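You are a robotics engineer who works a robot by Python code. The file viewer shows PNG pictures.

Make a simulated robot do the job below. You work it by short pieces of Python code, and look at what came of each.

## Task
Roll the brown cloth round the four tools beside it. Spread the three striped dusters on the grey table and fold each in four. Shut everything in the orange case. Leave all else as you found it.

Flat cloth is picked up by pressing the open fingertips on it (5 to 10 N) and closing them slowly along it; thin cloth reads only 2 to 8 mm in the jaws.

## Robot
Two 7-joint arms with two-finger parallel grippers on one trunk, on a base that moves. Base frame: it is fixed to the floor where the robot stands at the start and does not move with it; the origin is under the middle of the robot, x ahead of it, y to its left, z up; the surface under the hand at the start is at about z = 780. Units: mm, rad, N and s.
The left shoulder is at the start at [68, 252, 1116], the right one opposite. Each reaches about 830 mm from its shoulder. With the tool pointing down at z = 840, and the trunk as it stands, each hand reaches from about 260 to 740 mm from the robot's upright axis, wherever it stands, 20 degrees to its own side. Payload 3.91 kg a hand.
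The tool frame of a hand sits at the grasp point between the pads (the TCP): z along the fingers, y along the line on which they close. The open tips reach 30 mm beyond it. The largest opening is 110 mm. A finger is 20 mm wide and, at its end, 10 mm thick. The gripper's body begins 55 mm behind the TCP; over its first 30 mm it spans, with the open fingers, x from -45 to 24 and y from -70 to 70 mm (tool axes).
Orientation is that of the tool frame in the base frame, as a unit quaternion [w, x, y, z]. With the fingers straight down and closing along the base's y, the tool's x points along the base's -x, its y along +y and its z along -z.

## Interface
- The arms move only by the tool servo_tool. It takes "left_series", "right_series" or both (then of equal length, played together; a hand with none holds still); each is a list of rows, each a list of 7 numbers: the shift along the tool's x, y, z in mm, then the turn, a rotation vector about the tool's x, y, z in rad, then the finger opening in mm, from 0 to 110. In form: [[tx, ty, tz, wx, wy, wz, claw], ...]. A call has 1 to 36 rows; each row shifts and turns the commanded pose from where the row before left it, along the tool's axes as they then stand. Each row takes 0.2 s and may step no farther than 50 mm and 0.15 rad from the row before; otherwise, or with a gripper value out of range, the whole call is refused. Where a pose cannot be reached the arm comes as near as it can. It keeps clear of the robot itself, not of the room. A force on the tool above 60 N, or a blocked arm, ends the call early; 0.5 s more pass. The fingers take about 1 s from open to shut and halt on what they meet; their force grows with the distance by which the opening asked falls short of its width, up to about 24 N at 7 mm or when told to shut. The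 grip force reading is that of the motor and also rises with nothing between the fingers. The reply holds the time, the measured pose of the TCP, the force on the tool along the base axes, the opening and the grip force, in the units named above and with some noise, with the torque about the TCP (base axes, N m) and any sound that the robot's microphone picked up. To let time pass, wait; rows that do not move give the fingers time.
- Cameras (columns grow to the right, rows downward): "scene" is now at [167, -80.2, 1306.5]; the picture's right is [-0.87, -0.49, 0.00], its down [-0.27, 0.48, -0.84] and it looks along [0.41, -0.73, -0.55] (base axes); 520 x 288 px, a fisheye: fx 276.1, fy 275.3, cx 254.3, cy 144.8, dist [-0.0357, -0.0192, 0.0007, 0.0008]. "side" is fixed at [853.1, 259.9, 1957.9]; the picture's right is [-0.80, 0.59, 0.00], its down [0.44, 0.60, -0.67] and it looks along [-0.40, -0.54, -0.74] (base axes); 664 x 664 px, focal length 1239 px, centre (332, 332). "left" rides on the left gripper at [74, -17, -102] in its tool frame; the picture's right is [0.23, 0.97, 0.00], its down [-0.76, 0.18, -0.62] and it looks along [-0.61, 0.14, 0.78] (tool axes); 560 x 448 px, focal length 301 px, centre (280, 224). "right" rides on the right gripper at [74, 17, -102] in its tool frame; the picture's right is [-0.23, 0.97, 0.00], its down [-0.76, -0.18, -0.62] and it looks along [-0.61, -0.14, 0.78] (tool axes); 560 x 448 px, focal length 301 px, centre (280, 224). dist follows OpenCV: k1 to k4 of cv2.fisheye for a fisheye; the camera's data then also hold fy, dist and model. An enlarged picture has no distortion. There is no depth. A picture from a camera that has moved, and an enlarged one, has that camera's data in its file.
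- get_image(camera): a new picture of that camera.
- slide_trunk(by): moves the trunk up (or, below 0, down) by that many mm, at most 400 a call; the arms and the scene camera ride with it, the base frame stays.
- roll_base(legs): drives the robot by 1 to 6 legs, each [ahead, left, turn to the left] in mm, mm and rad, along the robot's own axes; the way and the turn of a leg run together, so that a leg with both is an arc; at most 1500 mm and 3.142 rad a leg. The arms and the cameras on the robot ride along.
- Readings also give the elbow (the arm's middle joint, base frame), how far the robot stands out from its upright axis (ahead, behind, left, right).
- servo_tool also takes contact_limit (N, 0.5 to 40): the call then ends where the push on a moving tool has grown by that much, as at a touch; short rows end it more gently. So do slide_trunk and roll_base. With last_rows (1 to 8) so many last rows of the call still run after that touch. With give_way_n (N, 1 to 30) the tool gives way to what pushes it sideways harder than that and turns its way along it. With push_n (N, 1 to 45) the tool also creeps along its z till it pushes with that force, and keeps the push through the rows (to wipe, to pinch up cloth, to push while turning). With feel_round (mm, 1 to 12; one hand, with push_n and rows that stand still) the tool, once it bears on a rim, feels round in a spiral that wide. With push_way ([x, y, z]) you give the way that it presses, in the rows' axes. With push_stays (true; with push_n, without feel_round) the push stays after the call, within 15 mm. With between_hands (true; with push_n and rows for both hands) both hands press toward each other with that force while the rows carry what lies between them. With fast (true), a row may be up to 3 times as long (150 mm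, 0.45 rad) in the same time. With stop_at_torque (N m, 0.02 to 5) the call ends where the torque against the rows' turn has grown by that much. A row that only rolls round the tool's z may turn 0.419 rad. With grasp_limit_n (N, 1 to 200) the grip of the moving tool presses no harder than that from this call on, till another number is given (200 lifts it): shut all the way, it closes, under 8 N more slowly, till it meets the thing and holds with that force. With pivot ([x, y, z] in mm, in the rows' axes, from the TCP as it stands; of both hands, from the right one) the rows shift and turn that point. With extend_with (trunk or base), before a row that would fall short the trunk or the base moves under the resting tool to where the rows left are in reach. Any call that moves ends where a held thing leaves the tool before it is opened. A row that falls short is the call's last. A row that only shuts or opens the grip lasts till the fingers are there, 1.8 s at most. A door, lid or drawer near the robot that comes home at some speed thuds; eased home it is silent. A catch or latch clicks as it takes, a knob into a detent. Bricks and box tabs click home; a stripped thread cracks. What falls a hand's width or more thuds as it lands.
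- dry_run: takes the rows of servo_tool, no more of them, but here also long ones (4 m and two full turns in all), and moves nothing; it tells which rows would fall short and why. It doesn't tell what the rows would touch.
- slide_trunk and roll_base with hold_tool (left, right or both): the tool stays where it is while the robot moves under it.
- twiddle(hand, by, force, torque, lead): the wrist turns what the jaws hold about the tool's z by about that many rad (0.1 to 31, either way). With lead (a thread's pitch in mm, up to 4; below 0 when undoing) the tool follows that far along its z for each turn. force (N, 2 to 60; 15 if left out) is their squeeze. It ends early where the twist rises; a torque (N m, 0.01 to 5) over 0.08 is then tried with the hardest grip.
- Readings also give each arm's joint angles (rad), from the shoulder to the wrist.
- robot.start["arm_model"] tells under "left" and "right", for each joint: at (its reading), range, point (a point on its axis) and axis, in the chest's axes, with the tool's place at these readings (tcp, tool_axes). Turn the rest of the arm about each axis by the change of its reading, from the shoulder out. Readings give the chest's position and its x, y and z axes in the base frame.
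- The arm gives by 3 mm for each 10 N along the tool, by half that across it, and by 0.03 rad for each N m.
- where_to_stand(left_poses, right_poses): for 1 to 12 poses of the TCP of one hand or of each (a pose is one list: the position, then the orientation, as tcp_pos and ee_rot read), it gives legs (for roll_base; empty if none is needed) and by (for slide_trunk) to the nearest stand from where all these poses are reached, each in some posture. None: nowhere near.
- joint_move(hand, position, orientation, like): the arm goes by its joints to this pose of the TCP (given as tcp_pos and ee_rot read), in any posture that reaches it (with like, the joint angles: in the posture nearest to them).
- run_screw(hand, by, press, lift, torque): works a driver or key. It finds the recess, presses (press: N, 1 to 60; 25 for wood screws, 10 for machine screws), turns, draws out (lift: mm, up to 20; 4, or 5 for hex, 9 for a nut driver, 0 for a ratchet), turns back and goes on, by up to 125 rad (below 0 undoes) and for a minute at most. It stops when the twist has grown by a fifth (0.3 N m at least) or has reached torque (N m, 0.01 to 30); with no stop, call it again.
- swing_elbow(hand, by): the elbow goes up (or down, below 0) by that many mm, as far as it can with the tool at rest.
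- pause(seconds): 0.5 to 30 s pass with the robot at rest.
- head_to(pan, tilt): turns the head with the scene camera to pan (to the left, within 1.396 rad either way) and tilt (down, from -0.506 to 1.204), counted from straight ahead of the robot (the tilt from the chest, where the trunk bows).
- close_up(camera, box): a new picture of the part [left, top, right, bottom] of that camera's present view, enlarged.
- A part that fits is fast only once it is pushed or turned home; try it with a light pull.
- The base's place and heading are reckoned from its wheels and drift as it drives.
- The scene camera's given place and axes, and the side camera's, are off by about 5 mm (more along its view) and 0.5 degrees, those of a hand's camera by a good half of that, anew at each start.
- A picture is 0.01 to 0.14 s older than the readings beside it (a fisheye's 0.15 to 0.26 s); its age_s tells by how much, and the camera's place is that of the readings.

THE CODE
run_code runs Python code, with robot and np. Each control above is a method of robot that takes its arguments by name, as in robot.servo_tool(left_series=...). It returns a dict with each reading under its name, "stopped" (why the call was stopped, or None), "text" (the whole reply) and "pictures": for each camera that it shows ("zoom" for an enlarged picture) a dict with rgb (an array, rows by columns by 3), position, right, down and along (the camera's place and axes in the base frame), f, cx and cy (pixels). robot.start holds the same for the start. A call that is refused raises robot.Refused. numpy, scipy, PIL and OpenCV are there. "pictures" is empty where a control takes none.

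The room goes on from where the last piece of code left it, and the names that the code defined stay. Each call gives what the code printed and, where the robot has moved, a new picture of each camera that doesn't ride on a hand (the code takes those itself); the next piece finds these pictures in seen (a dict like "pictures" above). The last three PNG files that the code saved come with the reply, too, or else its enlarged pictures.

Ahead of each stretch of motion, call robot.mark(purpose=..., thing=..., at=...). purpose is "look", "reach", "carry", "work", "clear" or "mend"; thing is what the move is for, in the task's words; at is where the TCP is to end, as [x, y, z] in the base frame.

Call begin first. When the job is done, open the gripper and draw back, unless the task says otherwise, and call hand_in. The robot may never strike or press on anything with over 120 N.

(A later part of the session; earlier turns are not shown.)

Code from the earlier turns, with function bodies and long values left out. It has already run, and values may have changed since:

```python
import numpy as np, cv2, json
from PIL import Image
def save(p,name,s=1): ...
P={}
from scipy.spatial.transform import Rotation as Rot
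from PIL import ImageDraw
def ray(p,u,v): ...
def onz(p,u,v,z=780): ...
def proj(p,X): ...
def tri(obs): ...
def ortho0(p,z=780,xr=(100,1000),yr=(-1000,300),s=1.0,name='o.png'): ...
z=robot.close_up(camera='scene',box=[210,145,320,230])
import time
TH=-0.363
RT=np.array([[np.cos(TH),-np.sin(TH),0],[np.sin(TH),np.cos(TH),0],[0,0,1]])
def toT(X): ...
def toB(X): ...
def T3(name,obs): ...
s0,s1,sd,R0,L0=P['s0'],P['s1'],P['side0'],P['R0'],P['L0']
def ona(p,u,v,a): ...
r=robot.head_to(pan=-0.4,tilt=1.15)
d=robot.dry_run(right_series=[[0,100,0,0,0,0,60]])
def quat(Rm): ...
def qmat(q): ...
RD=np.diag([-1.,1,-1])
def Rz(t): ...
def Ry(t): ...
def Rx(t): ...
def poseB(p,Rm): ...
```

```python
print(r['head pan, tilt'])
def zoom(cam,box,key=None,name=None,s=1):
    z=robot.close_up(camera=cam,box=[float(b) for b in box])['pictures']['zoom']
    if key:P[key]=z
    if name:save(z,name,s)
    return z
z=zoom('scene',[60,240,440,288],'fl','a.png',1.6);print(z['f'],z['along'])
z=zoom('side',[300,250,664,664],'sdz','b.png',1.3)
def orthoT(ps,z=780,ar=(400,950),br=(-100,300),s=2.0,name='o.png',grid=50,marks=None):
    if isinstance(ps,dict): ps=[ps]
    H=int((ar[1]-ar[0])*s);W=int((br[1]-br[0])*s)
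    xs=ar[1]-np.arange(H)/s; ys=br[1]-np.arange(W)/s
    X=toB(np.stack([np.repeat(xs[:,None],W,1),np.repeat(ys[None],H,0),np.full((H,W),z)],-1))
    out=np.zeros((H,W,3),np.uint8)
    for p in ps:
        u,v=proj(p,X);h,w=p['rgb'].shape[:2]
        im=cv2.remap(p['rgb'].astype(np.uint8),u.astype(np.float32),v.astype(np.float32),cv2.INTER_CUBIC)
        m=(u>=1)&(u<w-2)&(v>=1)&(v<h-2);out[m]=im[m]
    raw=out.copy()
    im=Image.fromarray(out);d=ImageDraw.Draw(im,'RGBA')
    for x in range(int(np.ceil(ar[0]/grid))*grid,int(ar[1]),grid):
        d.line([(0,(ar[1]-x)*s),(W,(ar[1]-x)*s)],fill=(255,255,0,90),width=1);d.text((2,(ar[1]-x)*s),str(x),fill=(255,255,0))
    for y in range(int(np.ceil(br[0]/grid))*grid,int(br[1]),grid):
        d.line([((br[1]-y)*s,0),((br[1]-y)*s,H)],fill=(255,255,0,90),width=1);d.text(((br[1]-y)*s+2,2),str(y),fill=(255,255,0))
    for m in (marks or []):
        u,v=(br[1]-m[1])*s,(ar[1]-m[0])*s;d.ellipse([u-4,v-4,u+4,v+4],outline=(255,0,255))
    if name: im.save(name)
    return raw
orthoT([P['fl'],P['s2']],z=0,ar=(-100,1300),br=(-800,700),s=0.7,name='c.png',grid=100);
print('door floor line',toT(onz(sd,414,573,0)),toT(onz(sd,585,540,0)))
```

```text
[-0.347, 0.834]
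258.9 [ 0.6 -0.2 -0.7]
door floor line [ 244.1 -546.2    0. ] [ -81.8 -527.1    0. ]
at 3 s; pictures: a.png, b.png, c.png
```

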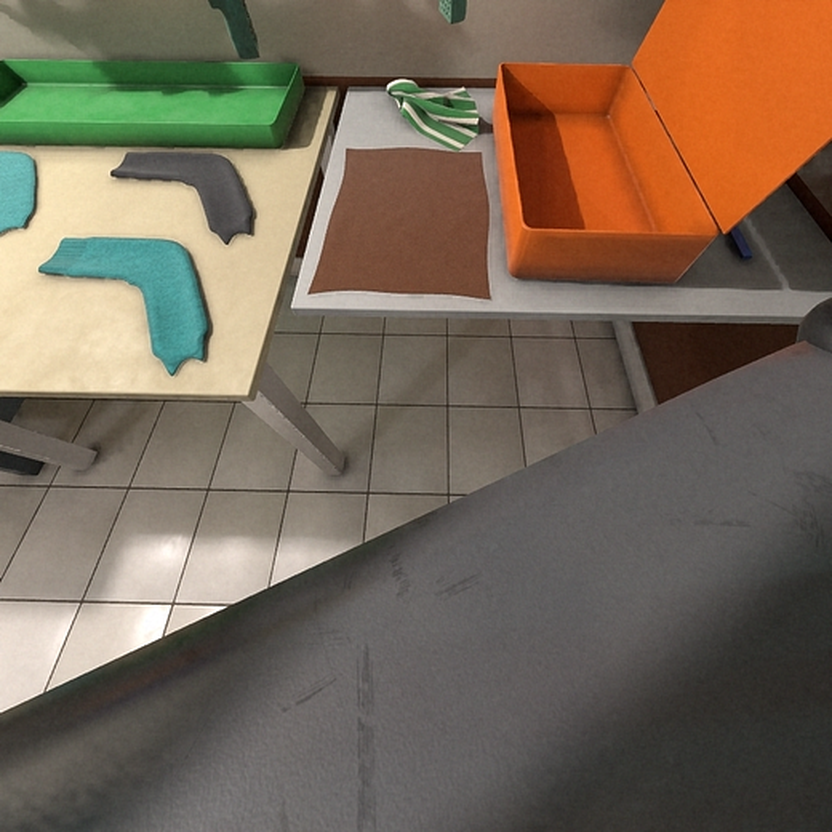

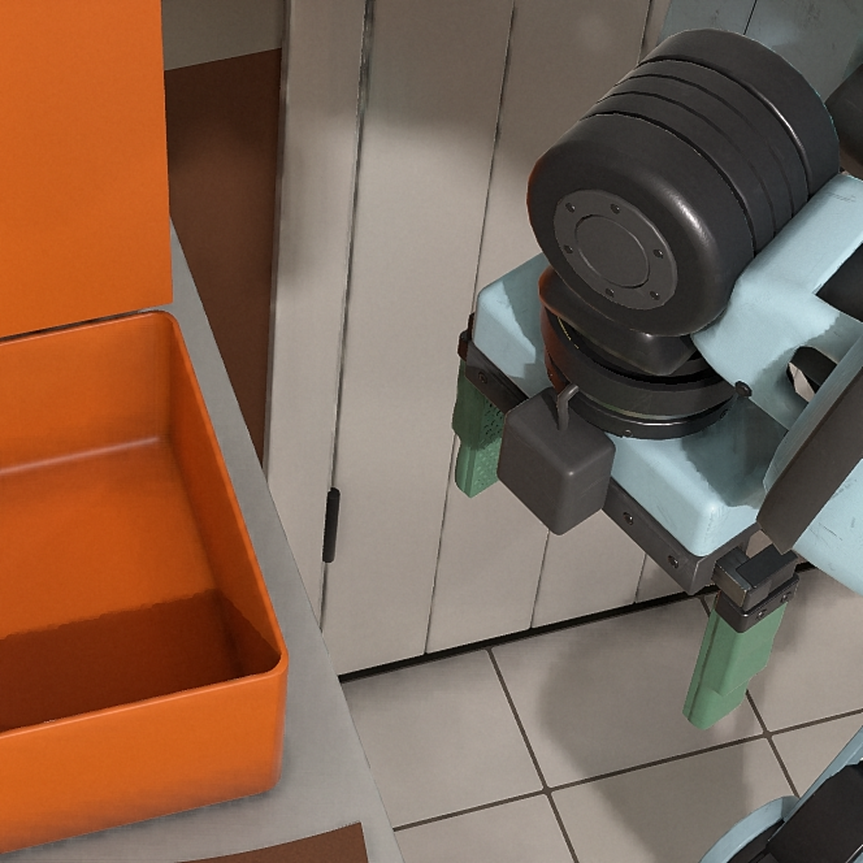

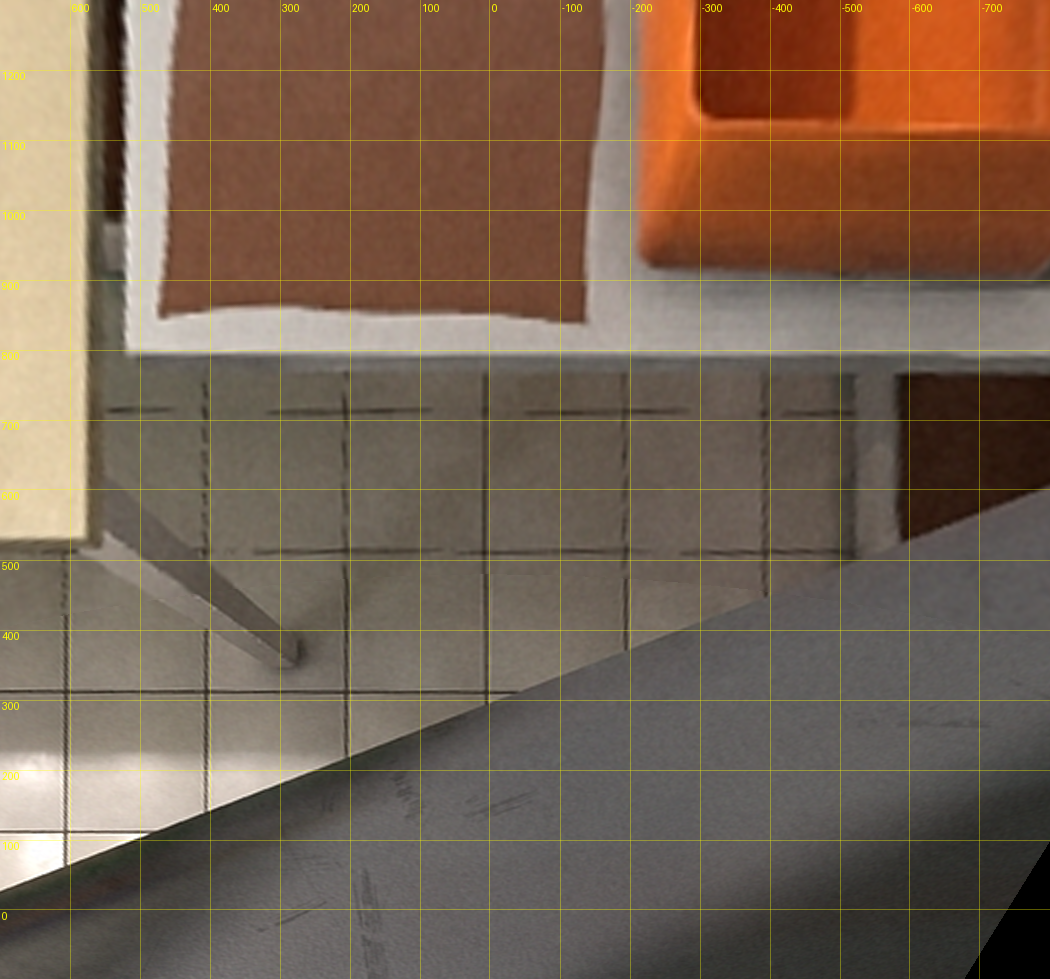

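```python
AM=robot.start['arm_model']
def _rot(ax,t):
    ax=ax/np.linalg.norm(ax);K=np.array([[0,-ax[2],ax[1]],[ax[2],0,-ax[0]],[-ax[1],ax[0],0]])
    return np.eye(3)+np.sin(t)*K+(1-np.cos(t))*K@K
MOD={h:{k:np.array(AM[h][k],float) for k in ['at','range','point','axis','tcp','tool_axes']} for h in ('left','right')}
def fk(h,q):
    m=MOD[h];Rm=np.eye(3);t=np.zeros(3);pts=[];axs=[]
    for i in range(7):
        p=m['point'][i];ax=m['axis'][i]
        pts.append(Rm@p+t);axs.append(Rm@ax)
        Ri=_rot(ax,q[i]-m['at'][i]);t=Rm@(p-Ri@p)+t;Rm=Rm@Ri
    return Rm@m['tcp']+t,Rm@m['tool_axes'].T,np.array(pts),np.array(axs)
def chestT(rd): return toT(rd['chest position']),RT.T@np.array(rd['chest axes']).T
cp,cR=chestT(r)
for h in ('left','right'):
    p,Rm,pts,_=fk(h,r[h+'_joint angles']);print(cp+cR@p,toT(r[h+'_tcp_pos']),cp+cR@pts[3],toT(r[h+'_elbow']));print((RT@cR@Rm).round(2))
CH0=np.array(robot.start['chest axes']).T
def chest_at(a,b,hd,dz=0):
    Rh=Rz(hd);return np.array([a,b,0])+Rh@np.array([45.3,0,1125.9+dz]),Rh@CH0
def ik(h,ch,p,Rm,q0,it=60):
    cp,cR=ch;pt=cR.T@(np.array(p,float)-cp);Rt=cR.T@Rm;q=np.array(q0,float);rg=MOD[h]['range']
    for i in range(it):
        x,Rx_,pts,axs=fk(h,q)
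        e=np.r_[(pt-x)/300,Rot.from_matrix(Rt@Rx_.T).as_rotvec()]
        if np.abs(e).max()<1e-3: return q,True
        J=np.vstack([np.cross(axs,x-pts).T/300,axs.T])
        free=np.ones(7)
        for k in range(2):
            Jf=J*free;dq=Jf.T@np.linalg.solve(Jf@Jf.T+0.002*np.eye(6),e)
            hit=((q<=rg[:,0]+0.031)&(dq<0))|((q>=rg[:,1]-0.031)&(dq>0))
            if not hit.any():break
            free[hit]=0
        dq*=min(1,0.4/np.abs(dq).max());q=np.clip(q+dq,rg[:,0]+0.03,rg[:,1]-0.03)
    return q,False
# obstacles (T frame)
def dbox(X,lo,hi):
    return np.linalg.norm(np.maximum(np.maximum(np.array(lo)-X,X-np.array(hi)),0),axis=-1)
LIDANG=0.135
def obst(X,lid=True):
    d={}
    d['wallR']=X[:,1]+543;d['wallB']=925-X[:,0]
    d['table']=dbox(X,[430,-535,745],[920,237,777]);d['cream']=dbox(X,[330,255,745],[920,1000,780])
    d['tray']=dbox(X,[760,320,745],[920,800,830])
    d['case']=dbox(X,[470,-288,777],[835,-55,895])
    Y=(X-np.array([0,-286,895]))@Rx(LIDANG)
    if lid: d['lid']=np.minimum(dbox(Y,[468,-3,0],[840,3,232]),dbox(Y,[592,-6,0],[706,6,265]))
    d['rail']=dbox(X,[855,-500,1305],[925,200,1330])
    return d
def spheres(h,ch,q):
    cp,cR=ch;x,Rm,pts,axs=fk(h,q);S=[];
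    for t in np.linspace(0,1,7):S.append((pts[1]*(1-t)+pts[3]*t,62,'upper'))
    S.append((pts[3],72,'elbow'))
    for t in np.linspace(0,1,7):S.append((pts[3]*(1-t)+pts[5]*t,52,'fore'))
    S.append((pts[5],58,'wrist'));S.append((x+Rm@[0,0,-135],45,'flange'))
    for yy in (-58,-20,20,58):
        for xx in (-33,12):
            for zz in (-67,-100):S.append((x+Rm@[xx,yy,zz],13,'body'))
    S.append((x+Rm@[78,17 if h=='right' else -17,-108],28,'cam'))
    return np.array([cp+cR@s[0] for s in S]),np.array([s[1] for s in S]),[s[2] for s in S]
def clear(h,ch,q,lid=True,parts=None):
    X,rad,nm=spheres(h,ch,q);best=(1e9,)
    for k,v in obst(X,lid).items():
        v=v-rad
        if parts: v=np.where([n in parts for n in nm],v,1e9)
        i=v.argmin()
        if v[i]<best[0]:best=(round(float(v[i])),k,nm[i])
    return best
ARM=('upper','elbow','fore','wrist')
rng=np.random.default_rng(0)
def sols(h,ch,p,Rm,n=25):
    rg=MOD[h]['range'];out=[]
    for i in range(n):
        q,ok=ik(h,ch,p,Rm,rng.uniform(rg[:,0],rg[:,1]),40)
        if ok: out.append(q)
    return out
def margin(h,q): rg=MOD[h]['range'];return float(np.minimum(q-rg[:,0],rg[:,1]-q).min())
def elbow(h,ch,q): return ch[0]+ch[1]@fk(h,q)[2][3]
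print(clear('right',chestT(r),r['right_joint angles']),clear('left',chestT(r),r['left_joint angles']))
t0=time.time()
TG={'blue':([560,-393,806],RD),'green':([725,-468,806],Rx(-0.2)@RD),'black':([835,-390,806],Ry(-0.15)@Rz(np.pi/2)@RD),'span':([890,-390,806],Ry(-0.4)@Rz(np.pi/2)@RD),'cloth':([560,95,810],Rz(np.pi/2)@RD)}
for st in [(150,-150,0,0),(150,-100,0,100),(150,-150,0.363,0),(150,-200,0.363,100),(200,-100,0,0),(200,-150,0.363,0)]:
    ch=chest_at(*st);print(st)
    for k,(p,Rm) in TG.items():
        S=sols('right',ch,p,Rm,20)
        if not S: print('  ',k,'none');continue
        q=max(S,key=lambda q:clear('right',ch,q,parts=ARM)[0]);print('  ',k,len(S),clear('right',ch,q,parts=ARM),clear('right',ch,q),elbow('right',ch,q),np.round(q,2).tolist())
print(time.time()-t0)
```

```text
[ 421.9   98.9 1193.6] [ 422.    99.  1193.6] [ 238.5  333.9 1306.6] [ 238.8  334.6 1307.1]
[[-1. -0. -0.]
 [-0.  1.  0.]
 [ 0.  0. -1.]]
[ 488.8 -283.5 1230.3] [ 488.7 -283.7 1229.8] [ 239.3 -446.4 1337.6] [ 239.2 -447.1 1337. ]
[[-1.  0.  0.]
 [ 0.  1. -0.]
 [-0. -0. -1.]]
(25, 'wallR', 'elbow') (367, 'case', 'body')
(150, -150, 0, 0)
   blue 9 (-109, 'wallR', 'elbow') (-109, 'wallR', 'elbow') [ 473.7 -579.7 1226.3] [-0.58, 2.54, 0.5, 2.11, -1.57, 0.72, -1.86]
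   green 8 (-32, 'lid', 'fore') (-32, 'lid', 'fore') [ 523.3 -300.  1186.4] [2.37, -0.36, 2.54, 1.4, 0.78, 0.72, 2.63]
   black 12 (29, 'lid', 'wrist') (29, 'lid', 'wrist') [ 503.7 -437.   955.6] [1.48, 0.14, -0.37, 0.87, -2.78, 1.64, 1.76]
   span 11 (31, 'lid', 'wrist') (-5, 'wallB', 'body') [ 510.5 -432.4  967.4] [1.52, 0.13, -0.41, 0.74, 0.35, -1.31, -1.39]
   cloth none
(150, -100, 0, 100)
code8:34: RuntimeWarning: divide by zero encountered in scalar divide
  dq*=min(1,0.4/np.abs(dq).max());q=np.clip(q+dq,rg[:,0]+0.03,rg[:,1]-0.03)
   blue 11 (-8, 'lid', 'fore') (-8, 'lid', 'fore') [ 301.4 -247.   911.7] [0.69, -0.36, 0.43, 1.94, -0.44, -1.94, -0.56]
   green 10 (-6, 'lid', 'elbow') (-6, 'lid', 'elbow') [ 428.  -351.3  960.7] [1.11, -0.03, 0.31, 1.19, -0.4, -1.71, -0.31]
   black 11 (24, 'lid', 'upper') (24, 'lid', 'upper') [ 509.8 -413.3 1075.9] [1.57, 0.26, -0.97, 0.5, 0.92, -1.21, -1.4]
   span none
   cloth none
(150, -150, 0.363, 0)
   blue 11 (-2, 'wallR', 'elbow') (-2, 'wallR', 'elbow') [ 559.1 -472.9 1294.2] [-0.25, 2.54, -0.23, 2.4, -2.11, 0.3, -1.25]
   green 12 (-41, 'lid', 'fore') (-41, 'lid', 'fore') [ 600.9 -293.1 1239.5] [2.52, 0.07, 2.53, 1.78, 0.8, 0.44, 2.4]
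   black 15 (24, 'wallR', 'elbow') (24, 'wallR', 'elbow') [ 604.5 -447.2 1220.4] [-0.58, 2.54, 0.1, 1.43, -0.71, 0.53, 2.01]
   span 13 (31, 'lid', 'wrist') (-5, 'wallB', 'body') [ 526.5 -430.7  881.8] [1.08, 0.44, 0.09, 1.36, 0.27, -1.6, -1.41]
   cloth 11 (33, 'lid', 'upper') (33, 'lid', 'upper') [ 522.5 -132.2 1205.7] [2.44, -0.37, -2.5, 1.33, 2.44, -0.77, -0.08]
(150, -200, 0.363, 100)
   blue 9 (13, 'lid', 'fore') (13, 'lid', 'fore') [ 279.5 -306.1  900.4] [0.48, -0.37, 0.52, 2.21, -0.34, -1.98, -0.33]
   green 13 (-21, 'wallR', 'elbow') (-21, 'wallR', 'elbow') [ 617.6 -492.1 1275. ] [-0.75, 2.54, 0.1, 1.63, -1.26, 0.5, -2.13]
   black 13 (-10, 'wallR', 'elbow') (-10, 'wallR', 'elbow') [ 625.3 -481.2 1226.7] [-0.94, 2.54, 0.41, 1.25, -1.05, 0.53, 2.29]
   span 18 (-8, 'wallR', 'elbow') (-8, 'wallR', 'elbow') [ 625.7 -479.5 1207. ] [-1.01, 2.54, 0.48, 1.15, 1.69, -0.39, -0.53]
   cloth 11 (15, 'lid', 'upper') (15, 'lid', 'upper') [ 521.4 -175.1 1144.8] [1.89, -0.37, -2.19, 0.82, 1.84, -1.05, -0.04]
(200, -100, 0, 0)
   blue 9 (-96, 'wallR', 'elbow') (-96, 'wallR', 'elbow') [ 486.9 -566.7 1240.5] [-0.46, 2.41, 0.3, 2.28, 1.4, -0.67, 1.33]
   green 14 (-60, 'wallR', 'elbow') (-60, 'wallR', 'elbow') [ 529.5 -531.  1208.9] [-0.64, 2.54, 0.44, 1.62, 1.82, -0.87, 0.75]
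   black 14 (-29, 'wallR', 'elbow') (-29, 'wallR', 'elbow') [ 519.7 -499.5  961.6] [1.46, 0.52, -0.82, 1.22, 0.87, -1.6, -1.13]
   span 12 (31, 'lid', 'wrist') (-5, 'wallB', 'body') [ 516.9 -404.6  905.7] [1.29, 0.17, -0.16, 1.14, 0.22, -1.51, -1.5]
   cloth 3 (-12, 'lid', 'upper') (-12, 'lid', 'upper') [ 530.  -211.1  973.3] [1.56, -0.35, -1.44, 1.28, 1.02, -1.71, -0.01]
(200, -150, 0.363, 0)
   blue none
   green 13 (-25, 'wallR', 'elbow') (-25, 'wallR', 'elbow') [ 612.3 -496.4 1272. ] [-0.29, 2.44, -0.17, 1.98, -1.35, 0.53, -2.14]
   black 15 (17, 'wallR', 'elbow') (17, 'wallR', 'elbow') [ 642.  -454.3 1247.1] [-0.47, 2.54, 0.01, 1.67, -0.88, 0.4, 2.21]
   span 16 (19, 'lid', 'upper') (-5, 'wallB', 'body') [ 648.7 -451.1 1233.3] [-0.53, 2.54, 0.03, 1.61, 1.66, -0.24, -0.37]
   cloth 4 (-36, 'lid', 'upper') (-36, 'lid', 'upper') [ 633.  -189.8 1094.1] [2.03, -0.1, -1.88, 1.46, 1.57, -1.26, 0.35]
7.946634769439697
at 3 s; pictures: none, as the robot has not moved
```

```python
z=zoom('left',[0,0,560,30],'lb','a.png',1.7);print(z['f'],z['along'])
z=zoom('right',[0,0,560,30],'rb','b.png',1.7)
z=zoom('side',[60,190,230,300],'sdh','c.png',1)
```

```text
300.9 [ 0.6  0.1 -0.8]
at 3 s; pictures: a.png, b.png, c.png
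```

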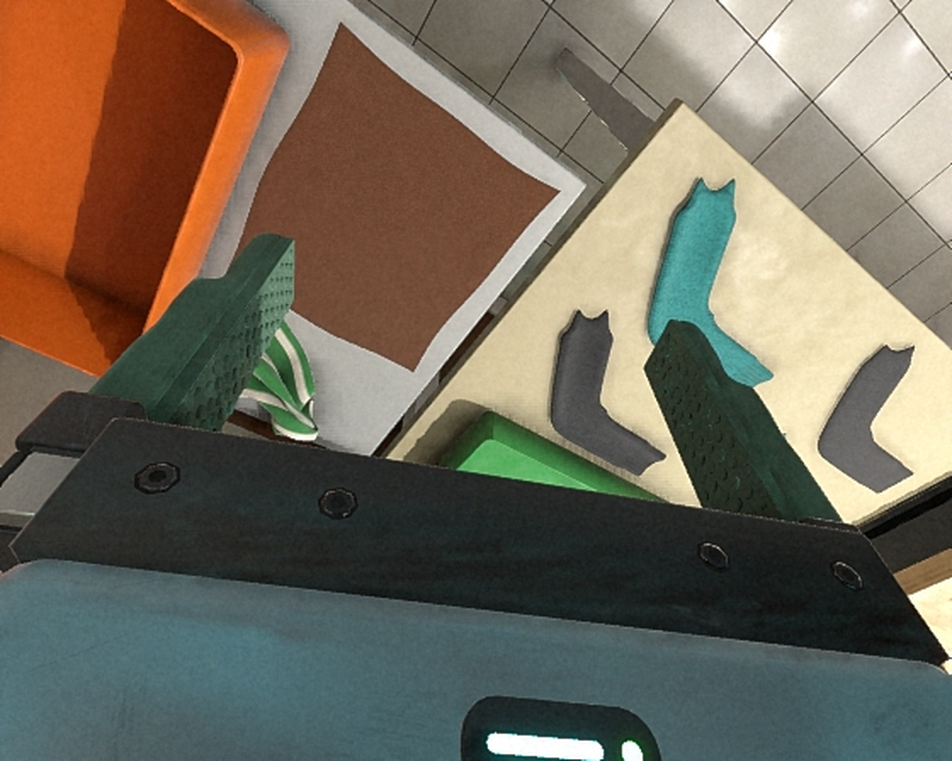

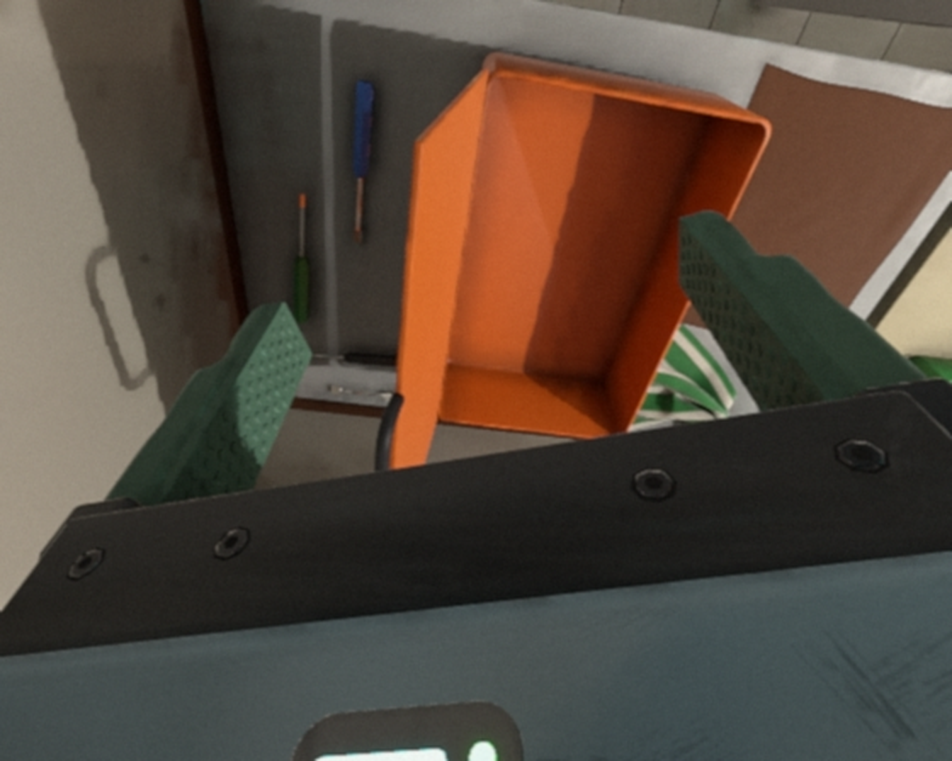

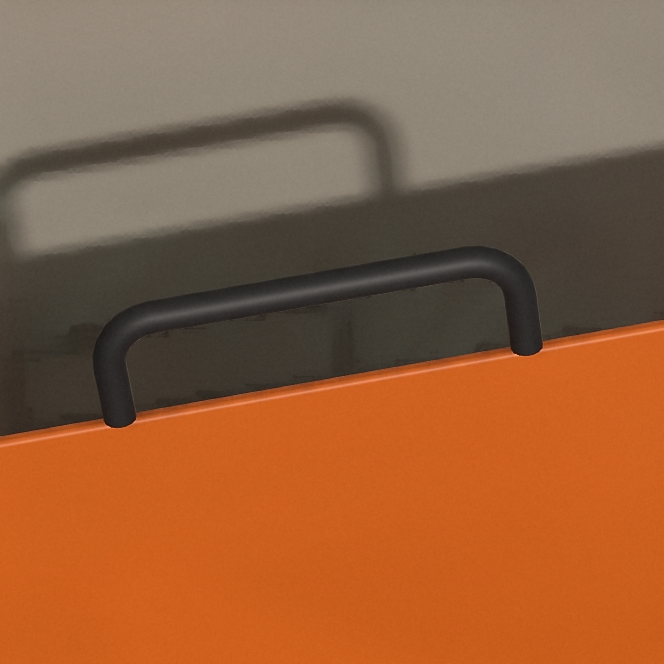

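```python
z=zoom('scene',[405,0,475,65],'sh','a.png',1.5)
z=zoom('scene',[290,110,450,220],'sc','b.png',1.8)
z=zoom('side',[270,340,410,660],'sdc','c.png',1.3)
```

```text
at 3 s; pictures: a.png, b.png, c.png
```

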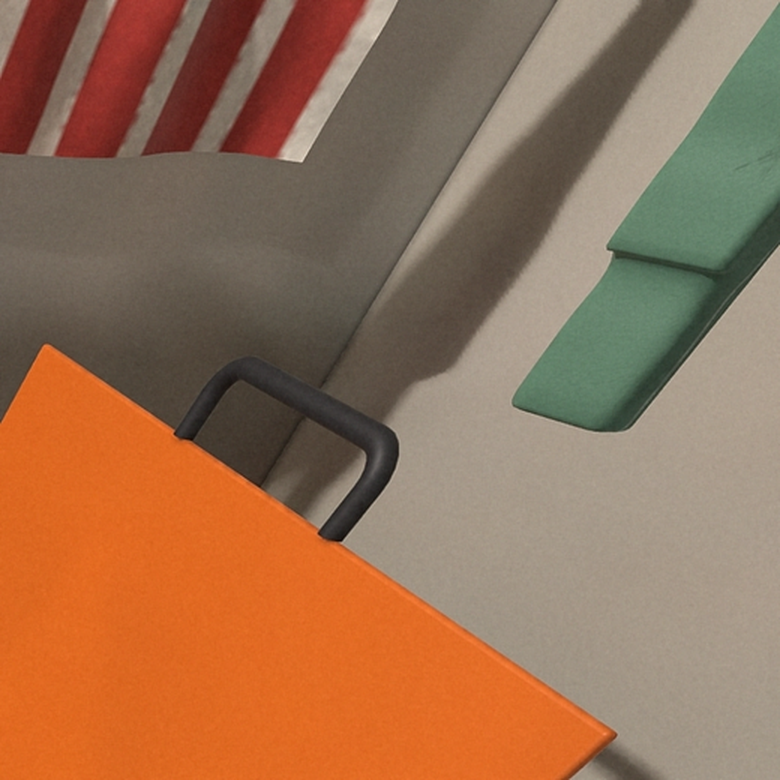

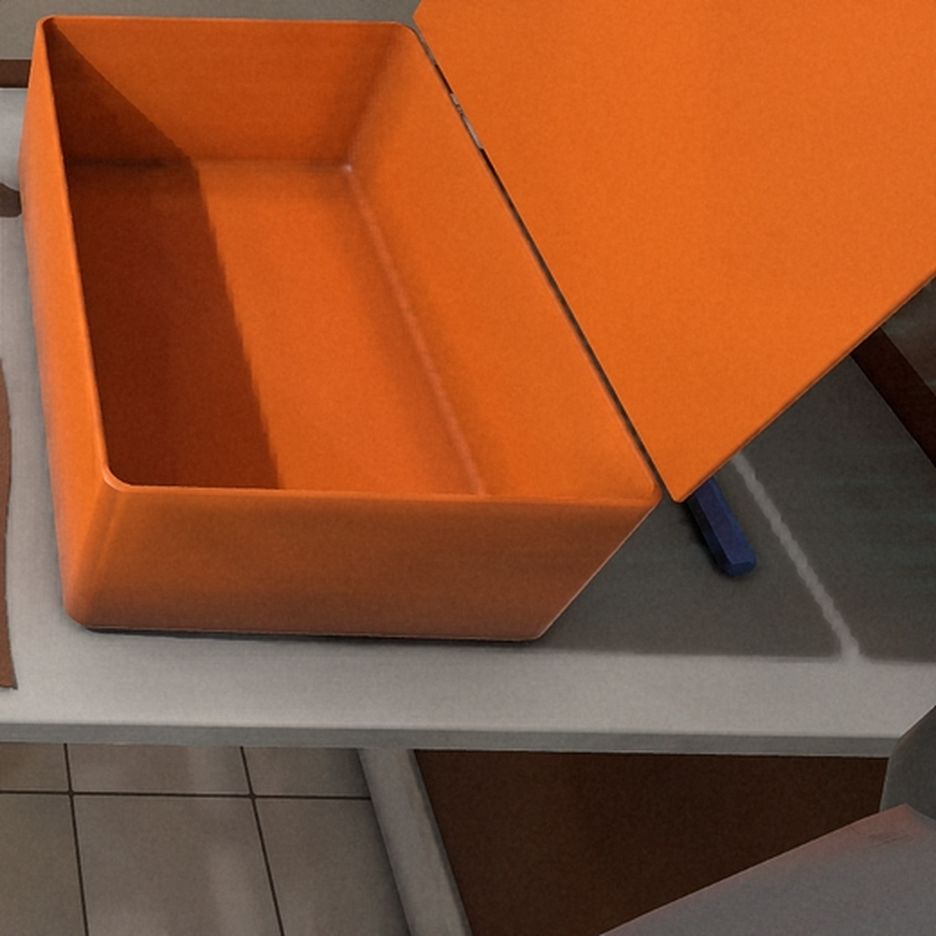

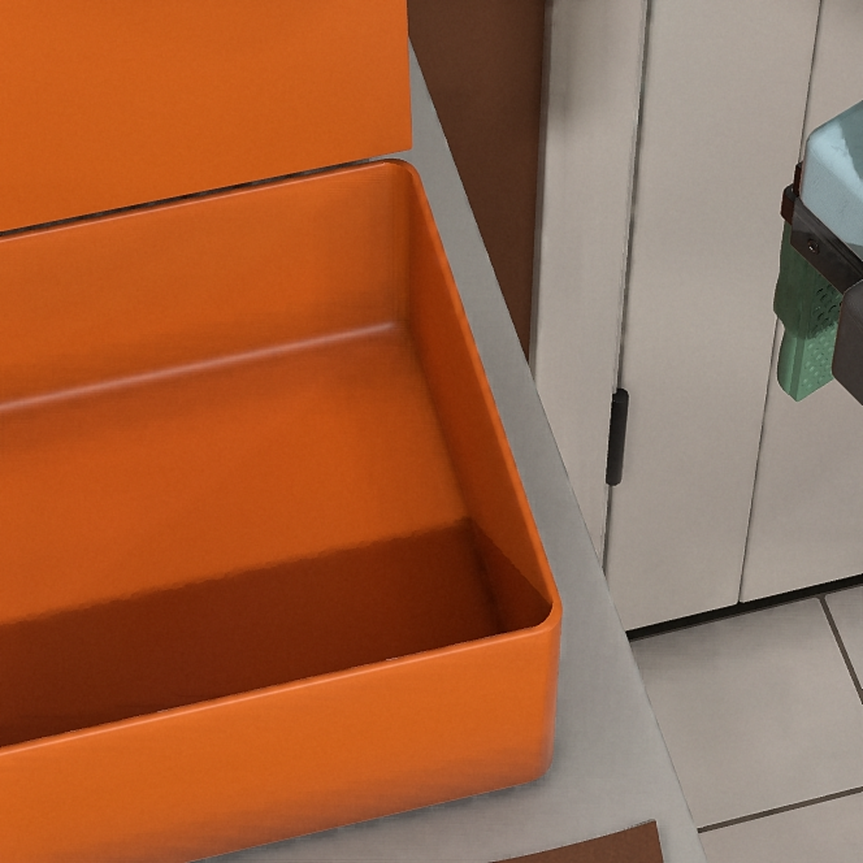

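```python
sh,sdh,sc,sdc=P['sh'],P['sdh'],P['sc'],P['sdc']
f1=T3('foot near',[(sh,331/1.5,536/1.5),(sdh,527,348)])
f2=T3('foot far',[(sh,184/1.5,435/1.5),(sdh,120,420)])
c1=T3('corner near',[(sh,379/1.5,438/1.5),(sdh,505,270)])
c2=T3('corner far',[(sh,240/1.5,369/1.5),(sdh,121,330)])
T3('lid corner',[(sh,615/1.5,735/1.5),(sd,326.5,226)])
T3('hinge corner',[(sc,678/1.8,501/1.8),(sdc,411/1.3,150/1.3)])
T3('rim corner',[(sc,112/1.8,481/1.8),(sdc,553/1.3,620/1.3)])
T3('cloth corner',[(sc,17/1.8,687/1.8),(sdc,657/1.3,820/1.3)])
T3('cloth corner',[(sc,17/1.8,687/1.8),(L0,301/1.5,20/1.5),(R0,678/1.5,58/1.5)])
T3('cloth corner FL',[(P['s2'],442/2.5,537/2.5),(L0,494/1.5,168/1.5)])
print(ona(P['Rz0'],344,401,f1[0]),ona(P['Rz0'],368,119,469))
```

```text
foot near [ 600.5 -315.5 1122.6] [1.6 1.6]
foot far [ 700.9 -318.  1122. ] [1.8 1.8]
corner near [ 604.1 -312.7 1152.5] [1.5 1.5]
corner far [ 696.4 -322.4 1147. ] [1.9 1.9]
lid corner [ 470.2 -311.3 1123.6] [1.7 1.7]
hinge corner [ 471.7 -283.6  896.4] [0.1 0.1]
rim corner [480.9 -59.8 892.6] [0.2 0.2]
cloth corner [445.1 -29.3 779.7] [1.3 1.3]
cloth corner [445.1 -22.5 783.9] [7.5 6.6 1.2]
cloth corner FL [447.7 213.5 789. ] [5.3 5.3]
[ 600.5 -314.  1118.6] [ 469.  -310.3 1112. ]
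at 3 s; pictures: none, as the robot has not moved
```

```python
S={'r':r}
HANDS=('left','right')
def cur(h):
    rd=S['r'];return toT(rd[h+'_tcp_pos']),RT.T@qmat(rd[h+'_ee_rot']),float(rd[h+'_opening'])
GO={'left':110.,'right':110.}
def show(rd=None,hands=HANDS):
    rd=rd or S['r'];ch=chestT(rd)
    print('t',rd['clock'],'stopped:',rd['stopped'],'| base',toT(list(rd['robot x, y, heading'][:2])+[0])[:2],round(rd['robot x, y, heading'][2]-TH,3),'chest z',ch[0][2])
    for h in hands:
        Rm=RT.T@qmat(rd[h+'_ee_rot'])
        print(' ',h,'p',toT(rd[h+'_tcp_pos']),'z',np.round(Rm[:,2],2).tolist(),'x',np.round(Rm[:,0],2).tolist(),'F',toT(rd[h+'_ft_force']),'op',rd[h+'_opening'],'gf',rd[h+'_grip_force'],'el',toT(rd[h+'_elbow']),'q',np.round(rd[h+'_joint angles'],2).tolist())
    known=set(robot.start.keys())
    for k,v in rd.items():
        if k not in known: print('   *',k,v)
def plan(K,step=40,astep=0.12,smooth=1.5,start=None,durs=None):
    # K: {hand:[(p,R,g),...]} equal lengths; None entries keep the value before
    hs=list(K);full={}
    for h in hs:
        p,Rm,_=cur(h) if not(start and h in start) else start[h];g=GO[h] if not(start and h in start) else start[h][2];L=[(p,Rm,g)]
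        for k in K[h]:
            k=list(k)+[None]*(3-len(k));L.append((np.array(k[0],float) if k[0] is not None else L[-1][0],k[1] if k[1] is not None else L[-1][1],k[2] if k[2] is not None else L[-1][2]))
        full[h]=L
    n=len(full[hs[0]]);T=[0]
    st=step if hasattr(step,'__len__') else [step]*(n-1)
    for i in range(1,n):
        d=max(max(np.linalg.norm(full[h][i][0]-full[h][i-1][0])/st[i-1],Rot.from_matrix(full[h][i-1][1].T@full[h][i][1]).magnitude()/astep) for h in hs)
        if durs and durs[i-1]: d=max(d,durs[i-1])
        T.append(T[-1]+max(d,0.05))
    N=max(1,int(np.ceil(T[-1]+smooth-1e-6)));ts=np.arange(1,N+1)*(T[-1]+smooth)/N
    out={}
    from scipy.spatial.transform import Slerp
    for h in hs:
        Ps=np.array([k[0] for k in full[h]]);sl=Slerp(T,Rot.from_matrix([k[1] for k in full[h]]));G=[k[2] for k in full[h]];L=[full[h][0]]
        for t in ts:
            tt=np.clip(t-np.linspace(0,smooth,9),0,T[-1])
            L.append((np.array([np.interp(tt,T,Ps[:,j]).mean() for j in range(3)]),sl(tt).mean().as_matrix(),float(np.interp(tt,T,G).mean())))
        out[h]=L
    return out
def rows(L):
    return [[*map(float,a[1].T@(b[0]-a[0])),*map(float,Rot.from_matrix(a[1].T@b[1]).as_rotvec()),float(np.clip(b[2],0,110))] for a,b in zip(L[:-1],L[1:])]
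def dry(pl):
    rs={h+'_series':rows(L) for h,L in pl.items()};n=len(next(iter(rs.values())))
    if n>36: rs={h+'_series':rows(L[:-1][::2]+[L[-1]]) for h,L in pl.items()}
    t=robot.dry_run(**rs)['text'];print('dry',n,'rows:',t);return t.startswith('every row')
def run(pl,hold=0,quiet=False,**kw):
    rs={h:rows(L) for h,L in pl.items()}
    for h in rs: rs[h]+= [[0,0,0,0,0,0,rs[h][-1][6]]]*hold
    n=len(next(iter(rs.values())))
    for i in range(0,n,36):
        rd=robot.servo_tool(**{h+'_series':v[i:i+36] for h,v in rs.items()},**kw);S['r']=rd
        for h in rs: GO[h]=rs[h][min(i+35,n-1)][6]
        if rd['stopped']:break
    if not quiet or rd['stopped']: show(rd,list(rs))
    return rd
def sim(pl,lid=True,ch=None,q0=None,every=4):
    ch=ch or chestT(S['r']);res={}
    for h,L in pl.items():
        q=np.array(q0[h] if q0 else S['r'][h+'_joint angles']);worst=(1e9,);wa=(1e9,)
        for i,(p,Rm,g) in enumerate(L):
            q,ok=ik(h,ch,p,Rm,q);c=clear(h,ch,q,lid);ca=clear(h,ch,q,lid,ARM)
            if c[0]<worst[0]:worst=c+(i,)
            if ca[0]<wa[0]:wa=ca+(i,)
            if every and (i%every==0 or not ok or i==len(L)-1):print('   ',h,i,ok,p,'el',elbow(h,ch,q),np.round(q,2).tolist(),c)
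        print(' ',h,'worst',worst,'arm',wa,'ok',ok);res[h]=q
    return res
def mark(purpose,thing,p): robot.mark(purpose=purpose,thing=thing,at=[float(x) for x in toB(p)])
HG=np.array([650,-286,896.]);LR=257
def lidpose(ang,tilt,deep=18):
    Rm=Rx(-tilt)@RD;bar=HG+LR*np.array([0,np.cos(ang),np.sin(ang)])
    return bar-deep*Rm[:,2],Rm
RS=Rz(np.pi/2)@RD
for st in [(102,20,0.6,0),(90,0,0.7,0),(110,-30,0.6,0)]:
    ch=chest_at(*st);print(st,'shoulder',ch[0]+ch[1]@MOD['right']['point'][1])
    q=np.array(r['right_joint angles']);x,Rm,_,_=fk('right',q);stt={'right':(ch[0]+ch[1]@x,ch[1]@Rm,110)}
    K=[(lidpose(1.7,0)[0]+[0,0,40],RD)]+[lidpose(a,(1.7-a)*0.45) for a in np.linspace(1.7,0,8)]+[([620,-60,990],RD),([560,-393,950],RD),([560,-393,812],RD),([560,-393,950],RD),([560,60,950],RS),([560,60,812],RS),([560,60,950],RS),([725,-468,950],Rx(-.2)@RD),([725,-468,812],Rx(-.2)@RD),([725,-468,950],RD),([560,60,950],RS),([560,60,812],RS),([560,60,950],RS),([880,-390,950],Ry(-.4)@RS),([890,-390,810],Ry(-.4)@RS)]
    for k in K:
        pl=plan({'right':[k]},start=stt,smooth=0)
        for p,Rm,g in pl['right']: q,ok=ik('right',ch,p,Rm,q)
        stt={'right':pl['right'][-1]};print('  ',ok,p,'el',elbow('right',ch,q),np.round(q,2).tolist(),clear('right',ch,q,False,ARM))
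```

```text
55, 1.3] (175, 'rail', 'wrist')
   True [650.  -25.6 972.1] el [ 586.4 -166.7 1281.4] [-0.37, 2.54, 0.6, 1.87, 1.97, -1.63, 1.45] (198, 'rail', 'elbow')
   True [650.  -16.5 909. ] el [ 616.1 -142.8 1212.3] [-0.65, 2.54, 0.76, 1.78, 1.83, -1.74, 1.55] (167, 'case', 'fore')
   True [620. -60. 990.] el [ 548.9 -360.3 1184.3] [-0.27, 1.84, 0.88, 2.21, 1.79, -1.54, 1.43] (111, 'wallR', 'elbow')
   True [ 560. -393.  950.] el [ 285.8 -473.2 1022.9] [-0.62, 0.8, 1.52, 2.15, 1.45, -1.97, 0.39] (-2, 'wallR', 'elbow')
   True [ 560. -393.  812.] el [ 258.9 -460.5  992.1] [-0.58, 0.69, 1.11, 2.09, 1.18, -1.64, 0.31] (11, 'wallR', 'elbow')
   True [ 560. -393.  950.] el [ 285.5 -473.4 1023.9] [-0.63, 0.8, 1.52, 2.15, 1.46, -1.97, 0.39] (-2, 'wallR', 'elbow')
   True [560.  60. 950.] el [ 610.1 -240.6 1189.4] [-0.69, 2.21, 1.21, 2.22, 1.72, -1.39, 0.26] (193, 'case', 'upper')
   True [560.  60. 812.] el [ 624.4 -214.3 1128.2] [-0.96, 2.28, 1.05, 2.15, 1.38, -1.17, 0.34] (94, 'case', 'fore')
   True [560.  60. 950.] el [ 609.9 -240.5 1190.4] [-0.68, 2.21, 1.2, 2.22, 1.72, -1.39, 0.26] (194, 'case', 'upper')
   True [ 725. -468.  950.] el [ 425.5 -456.5 1066. ] [-0.51, 1.24, 1.3, 1.49, 1.16, -1.85, 0.13] (15, 'wallR', 'elbow')
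   True [ 725. -468.  812.] el [ 422.1 -455.4 1052.6] [-0.52, 1.23, 0.9, 1.42, 1.21, -1.45, 0.21] (16, 'wallR', 'elbow')
   True [ 725. -468.  950.] el [ 426.  -455.9 1063.8] [-0.48, 1.23, 1.32, 1.38, 1.32, -1.85, 0.06] (15, 'wallR', 'elbow')
   True [560.  60. 950.] el [ 606.6 -238.1 1205.6] [-0.61, 2.23, 1.11, 2.22, 1.75, -1.34, 0.25] (196, 'rail', 'elbow')
   True [560.  60. 812.] el [ 624.8 -206.3 1144.1] [-0.89, 2.31, 0.96, 2.15, 1.41, -1.11, 0.35] (97, 'case', 'fore')
   True [560.  60. 950.] el [ 606.3 -237.8 1206.9] [-0.6, 2.24, 1.1, 2.22, 1.75, -1.33, 0.25] (195, 'rail', 'elbow')
   True [ 880. -390.  950.] el [ 498.9 -418.1 1108.9] [-0.42, 1.52, 0.99, 1.2, 1.44, -1.24, -1.37] (53, 'wallR', 'elbow')
   True [ 890. -390.  810.] el [ 535.  -386.2 1113.1] [-0.76, 1.7, 0.68, 1.03, 1.87, -0.71, -1.45] (51, 'wallB', 'wrist')
(90, 0, 0.7, 0) shoulder [ 300.4 -152.2 1116.4]
   True [ 650.  -319.1 1208.9] el [ 395.  -434.4 1268.4] [1.27, 2.2, -0.4, 1.65, 2.08, -1.96, 0.52] (37, 'wallR', 'elbow')
   True [ 650.  -319.1 1168.9] el [ 390.4 -445.3 1249.4] [1.37, 2.18, -0.55, 1.75, 2.04, -1.89, 0.55] (26, 'wallR', 'elbow')
   True [ 650.  -254.9 1169.2] el [ 422.4 -423.  1269.5] [1.15, 2.14, -0.31, 1.85, 2.05, -1.89, 0.76] (48, 'wallR', 'elbow')
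   True [ 650.  -192.4 1154.4] el [ 456.3 -387.4 1295.4] [0.84, 2.15, -0.06, 1.93, 2.06, -1.84, 0.94] (84, 'wallR', 'elbow')
   True [ 650.  -135.2 1125.2] el [ 486.1 -334.8 1325.8] [0.52, 2.24, 0.12, 1.97, 2.09, -1.73, 1.08] (136, 'wallR', 'elbow')
   True [ 650.   -86.6 1083.4] el [ 515.4 -269.6 1343.7] [0.24, 2.36, 0.24, 1.97, 2.11, -1.62, 1.2] (153, 'rail', 'wrist')
   True [ 650.   -49.4 1031.4] el [ 543.5 -200.4 1340.6] [-0.0, 2.49, 0.31, 1.94, 2.1, -1.54, 1.3] (175, 'rail', 'wrist')
   True [650.  -25.6 972.1] el [ 579.3 -151.9 1300.5] [-0.26, 2.54, 0.42, 1.88, 2.03, -1.55, 1.43] (204, 'rail', 'elbow')
   True [650.  -16.5 909. ] el [ 609.8 -122.5 1239. ] [-0.54, 2.54, 0.56, 1.8, 1.91, -1.62, 1.53] (169, 'case', 'wrist')
   True [620. -60. 990.] el [ 552.6 -361.2 1182.9] [0.07, 1.78, 0.54, 2.22, 1.79, -1.54, 1.45] (110, 'wallR', 'elbow')
   True [ 560. -393.  950.] el [ 285.8 -472.7 1022.6] [-0.66, 0.69, 1.59, 2.16, 1.46, -1.97, 0.39] (-2, 'wallR', 'elbow')
   True [ 560. -393.  812.] el [ 258.4 -456.7  985.2] [-0.6, 0.58, 1.17, 2.1, 1.17, -1.66, 0.3] (14, 'wallR', 'elbow')
   True [ 560. -393.  950.] el [ 285.6 -472.8 1023.1] [-0.67, 0.69, 1.59, 2.16, 1.46, -1.97, 0.39] (-2, 'wallR', 'elbow')
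   True [560.  60. 950.] el [ 616.2 -240.9 1180.5] [-0.68, 2.11, 1.2, 2.23, 1.71, -1.43, 0.28] (189, 'case', 'upper')
   True [560.  60. 812.] el [ 628.6 -214.5 1125.6] [-0.96, 2.18, 1.04, 2.16, 1.37, -1.18, 0.35] (93, 'case', 'fore')
   True [560.  60. 950.] el [ 616.  -240.8 1181.3] [-0.68, 2.11, 1.19, 2.23, 1.71, -1.42, 0.28] (189, 'case', 'upper')
   True [ 725. -468.  950.] el [ 428.1 -454.9 1055. ] [-0.55, 1.13, 1.41, 1.51, 1.12, -1.89, 0.12] (16, 'wallR', 'elbow')
   True [ 725. -468.  812.] el [ 418.9 -452.9 1031.3] [-0.5, 1.09, 1.0, 1.44, 1.13, -1.52, 0.18] (18, 'wallR', 'elbow')
   True [ 725. -468.  950.] el [ 429.3 -453.8 1052.2] [-0.52, 1.13, 1.44, 1.39, 1.27, -1.89, 0.05] (17, 'wallR', 'wrist')
   True [560.  60. 950.] el [ 613.  -238.8 1196.7] [-0.59, 2.13, 1.09, 2.23, 1.73, -1.37, 0.27] (193, 'rail', 'elbow')
   True [560.  60. 812.] el [ 629.2 -206.5 1141.6] [-0.88, 2.21, 0.94, 2.16, 1.4, -1.12, 0.36] (96, 'case', 'fore')
   True [560.  60. 950.] el [ 612.8 -238.6 1197.9] [-0.58, 2.13, 1.08, 2.23, 1.73, -1.37, 0.27] (193, 'rail', 'elbow')
   True [ 880. -390.  950.] el [ 501.3 -417.3 1083.3] [-0.37, 1.39, 1.08, 1.22, 1.31, -1.33, -1.38] (54, 'wallR', 'elbow')
   True [ 890. -390.  810.] el [ 528.3 -395.9 1097. ] [-0.49, 1.54, 0.54, 1.06, 1.71, -0.78, -1.41] (51, 'wallB', 'wrist')
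(110, -30, 0.6, 0) shoulder [ 304.2 -202.5 1116.4]
   True [ 650.  -319.1 1208.9] el [ 399.9 -467.8 1295.6] [1.03, 2.2, -0.19, 1.73, 2.19, -1.86, 0.62] (3, 'wallR', 'elbow')
   True [ 650.  -319.1 1168.9] el [ 400.  -480.1 1275.8] [1.11, 2.15, -0.3, 1.83, 2.14, -1.79, 0.66] (-9, 'wallR', 'elbow')
   True [ 650.  -254.9 1169.2] el [ 428.9 -444.3 1310.3] [0.82, 2.2, -0.04, 1.89, 2.17, -1.75, 0.83] (27, 'wallR', 'elbow')
   True [ 650.  -192.4 1154.4] el [ 455.  -390.4 1347.9] [0.55, 2.32, 0.15, 1.93, 2.21, -1.66, 0.96] (81, 'wallR', 'elbow')
   True [ 650.  -135.2 1125.2] el [ 481.8 -324.1 1372. ] [0.31, 2.47, 0.27, 1.93, 2.25, -1.57, 1.07] (147, 'wallR', 'elbow')
   True [ 650.   -86.6 1083.4] el [ 524.5 -268.7 1358.7] [0.06, 2.54, 0.44, 1.9, 2.2, -1.57, 1.23] (153, 'rail', 'wrist')
   True [ 650.   -49.4 1031.4] el [ 576.3 -227.4 1308.8] [-0.25, 2.54, 0.67, 1.85, 2.07, -1.67, 1.41] (175, 'rail', 'wrist')
   True [650.  -25.6 972.1] el [ 616.3 -195.1 1235.6] [-0.58, 2.54, 0.91, 1.77, 1.91, -1.82, 1.55] (177, 'rail', 'elbow')
   False [650.  -16.5 909. ] el [ 635.8 -178.2 1149.7] [-0.91, 2.54, 1.14, 1.68, 1.71, -1.98, 1.63] (147, 'case', 'fore')
   True [620. -60. 990.] el [ 591.6 -366.8 1161.8] [-0.73, 1.95, 1.39, 2.17, 1.75, -1.61, 1.57] (104, 'wallR', 'elbow')
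   True [ 560. -393.  950.] el [ 300.6 -528.1 1041.2] [-0.7, 0.83, 1.51, 2.29, 1.53, -1.9, 0.58] (-57, 'wallR', 'elbow')
   True [ 560. -393.  812.] el [ 279.7 -521.2 1019. ] [-0.69, 0.76, 1.05, 2.22, 1.21, -1.55, 0.52] (-50, 'wallR', 'elbow')
   True [ 560. -393.  950.] el [ 300.3 -528.4 1042.5] [-0.71, 0.83, 1.52, 2.29, 1.53, -1.9, 0.58] (-57, 'wallR', 'elbow')
   True [560.  60. 950.] el [ 629.  -237.3 1186.9] [-0.76, 2.37, 1.29, 2.11, 1.73, -1.4, 0.33] (183, 'rail', 'elbow')
   True [560.  60. 812.] el [ 638.1 -214.5 1119.8] [-1.01, 2.42, 1.13, 2.05, 1.42, -1.19, 0.38] (92, 'case', 'fore')
   True [560.  60. 950.] el [ 628.8 -237.2 1187.7] [-0.76, 2.37, 1.28, 2.11, 1.73, -1.4, 0.32] (183, 'rail', 'elbow')
   True [ 725. -468.  950.] el [ 433.3 -507.4 1071. ] [-0.57, 1.24, 1.31, 1.65, 1.23, -1.86, 0.31] (-36, 'wallR', 'elbow')
   True [ 725. -468.  812.] el [ 433.  -506.3 1063.8] [-0.61, 1.25, 0.93, 1.58, 1.24, -1.44, 0.38] (-35, 'wallR', 'elbow')
   True [ 725. -468.  950.] el [ 428.2 -508.6 1065.3] [-0.53, 1.22, 1.33, 1.56, 1.38, -1.83, 0.23] (-38, 'wallR', 'elbow')
   True [560.  60. 950.] el [ 625.1 -235.  1203.6] [-0.69, 2.39, 1.2, 2.11, 1.76, -1.34, 0.32] (179, 'rail', 'elbow')
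   True [560.  60. 812.] el [ 637.7 -207.  1136.1] [-0.95, 2.45, 1.04, 2.05, 1.45, -1.13, 0.39] (95, 'case', 'fore')
   True [560.  60. 950.] el [ 624.9 -234.8 1204.6] [-0.69, 2.39, 1.19, 2.11, 1.76, -1.34, 0.31] (179, 'rail', 'elbow')
   True [ 880. -390.  950.] el [ 507.5 -467.6 1110.6] [-0.51, 1.53, 1.06, 1.36, 1.39, -1.25, -1.2] (3, 'wallR', 'elbow')
   True [ 890. -390.  810.] el [ 539.  -440.2 1112. ] [-0.79, 1.68, 0.79, 1.21, 1.63, -0.74, -1.19] (31, 'wallR', 'elbow')
at 3 s; pictures: none, as the robot has not moved
```

```python
def basepose():
    x,y,h=S['r']['robot x, y, heading'];p=toT([x,y,0]);return p[0],p[1],h-TH
def leg_to(a,b,hd,frm=None):
    a0,b0,h0=frm or basepose();d=Rz(-h0)@np.array([a-a0,b-b0,0]);t=hd-h0
    if abs(t)>1e-4:
        V=np.array([[np.sin(t),-(1-np.cos(t))],[1-np.cos(t),np.sin(t)]])/t;d=np.linalg.solve(V,d[:2])
    return [float(d[0]),float(d[1]),float(t)]
lg=leg_to(95,40,0.7);print(lg)
mark('reach','lid of the orange case',[646,-70,1230])
S['r']=robot.roll_base(legs=[lg]);show()
S['r']=robot.head_to(pan=-0.95,tilt=0.7);print(S['r']['head pan, tilt'])
def pic(cam,key=None,name=None,s=1.5):
    p=robot.get_image(camera=cam)['pictures'][cam]
    if key:P[key]=p
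    if name:save(p,name,s)
    return p
pic('scene','s3','s.png',2.5);pic('right','R1','r.png')
```

```text
[97.73465278048532, -12.075833539428928, 0.33299999999999996]
t 5.4 stopped: None | base [94.5 41.2] 0.699 chest z 1126.7
  left p [ 456.9  271.2 1193.9] z [-0.0, 0.0, -1.0] x [-0.76, -0.65, 0.0] F [-0.4 -0.4 -0.2] op 109.9 gf 0.1 el [ 210.7  436.3 1300. ] q [2.64, 0.01, -1.48, 1.3, -1.03, 1.8, -1.76]
  right p [ 645.5  -68.6 1230.2] z [0.0, -0.0, -1.0] x [-0.77, -0.64, -0.0] F [-0.2 -0.2  0.1] op 109.9 gf 0.1 el [ 464.1 -303.8 1338. ] q [0.64, 2.27, 0.24, 1.75, 2.34, -1.77, 0.3]
[-0.948, 0.7]
at 7 s; pictures: scene, side, s.png, r.png
```

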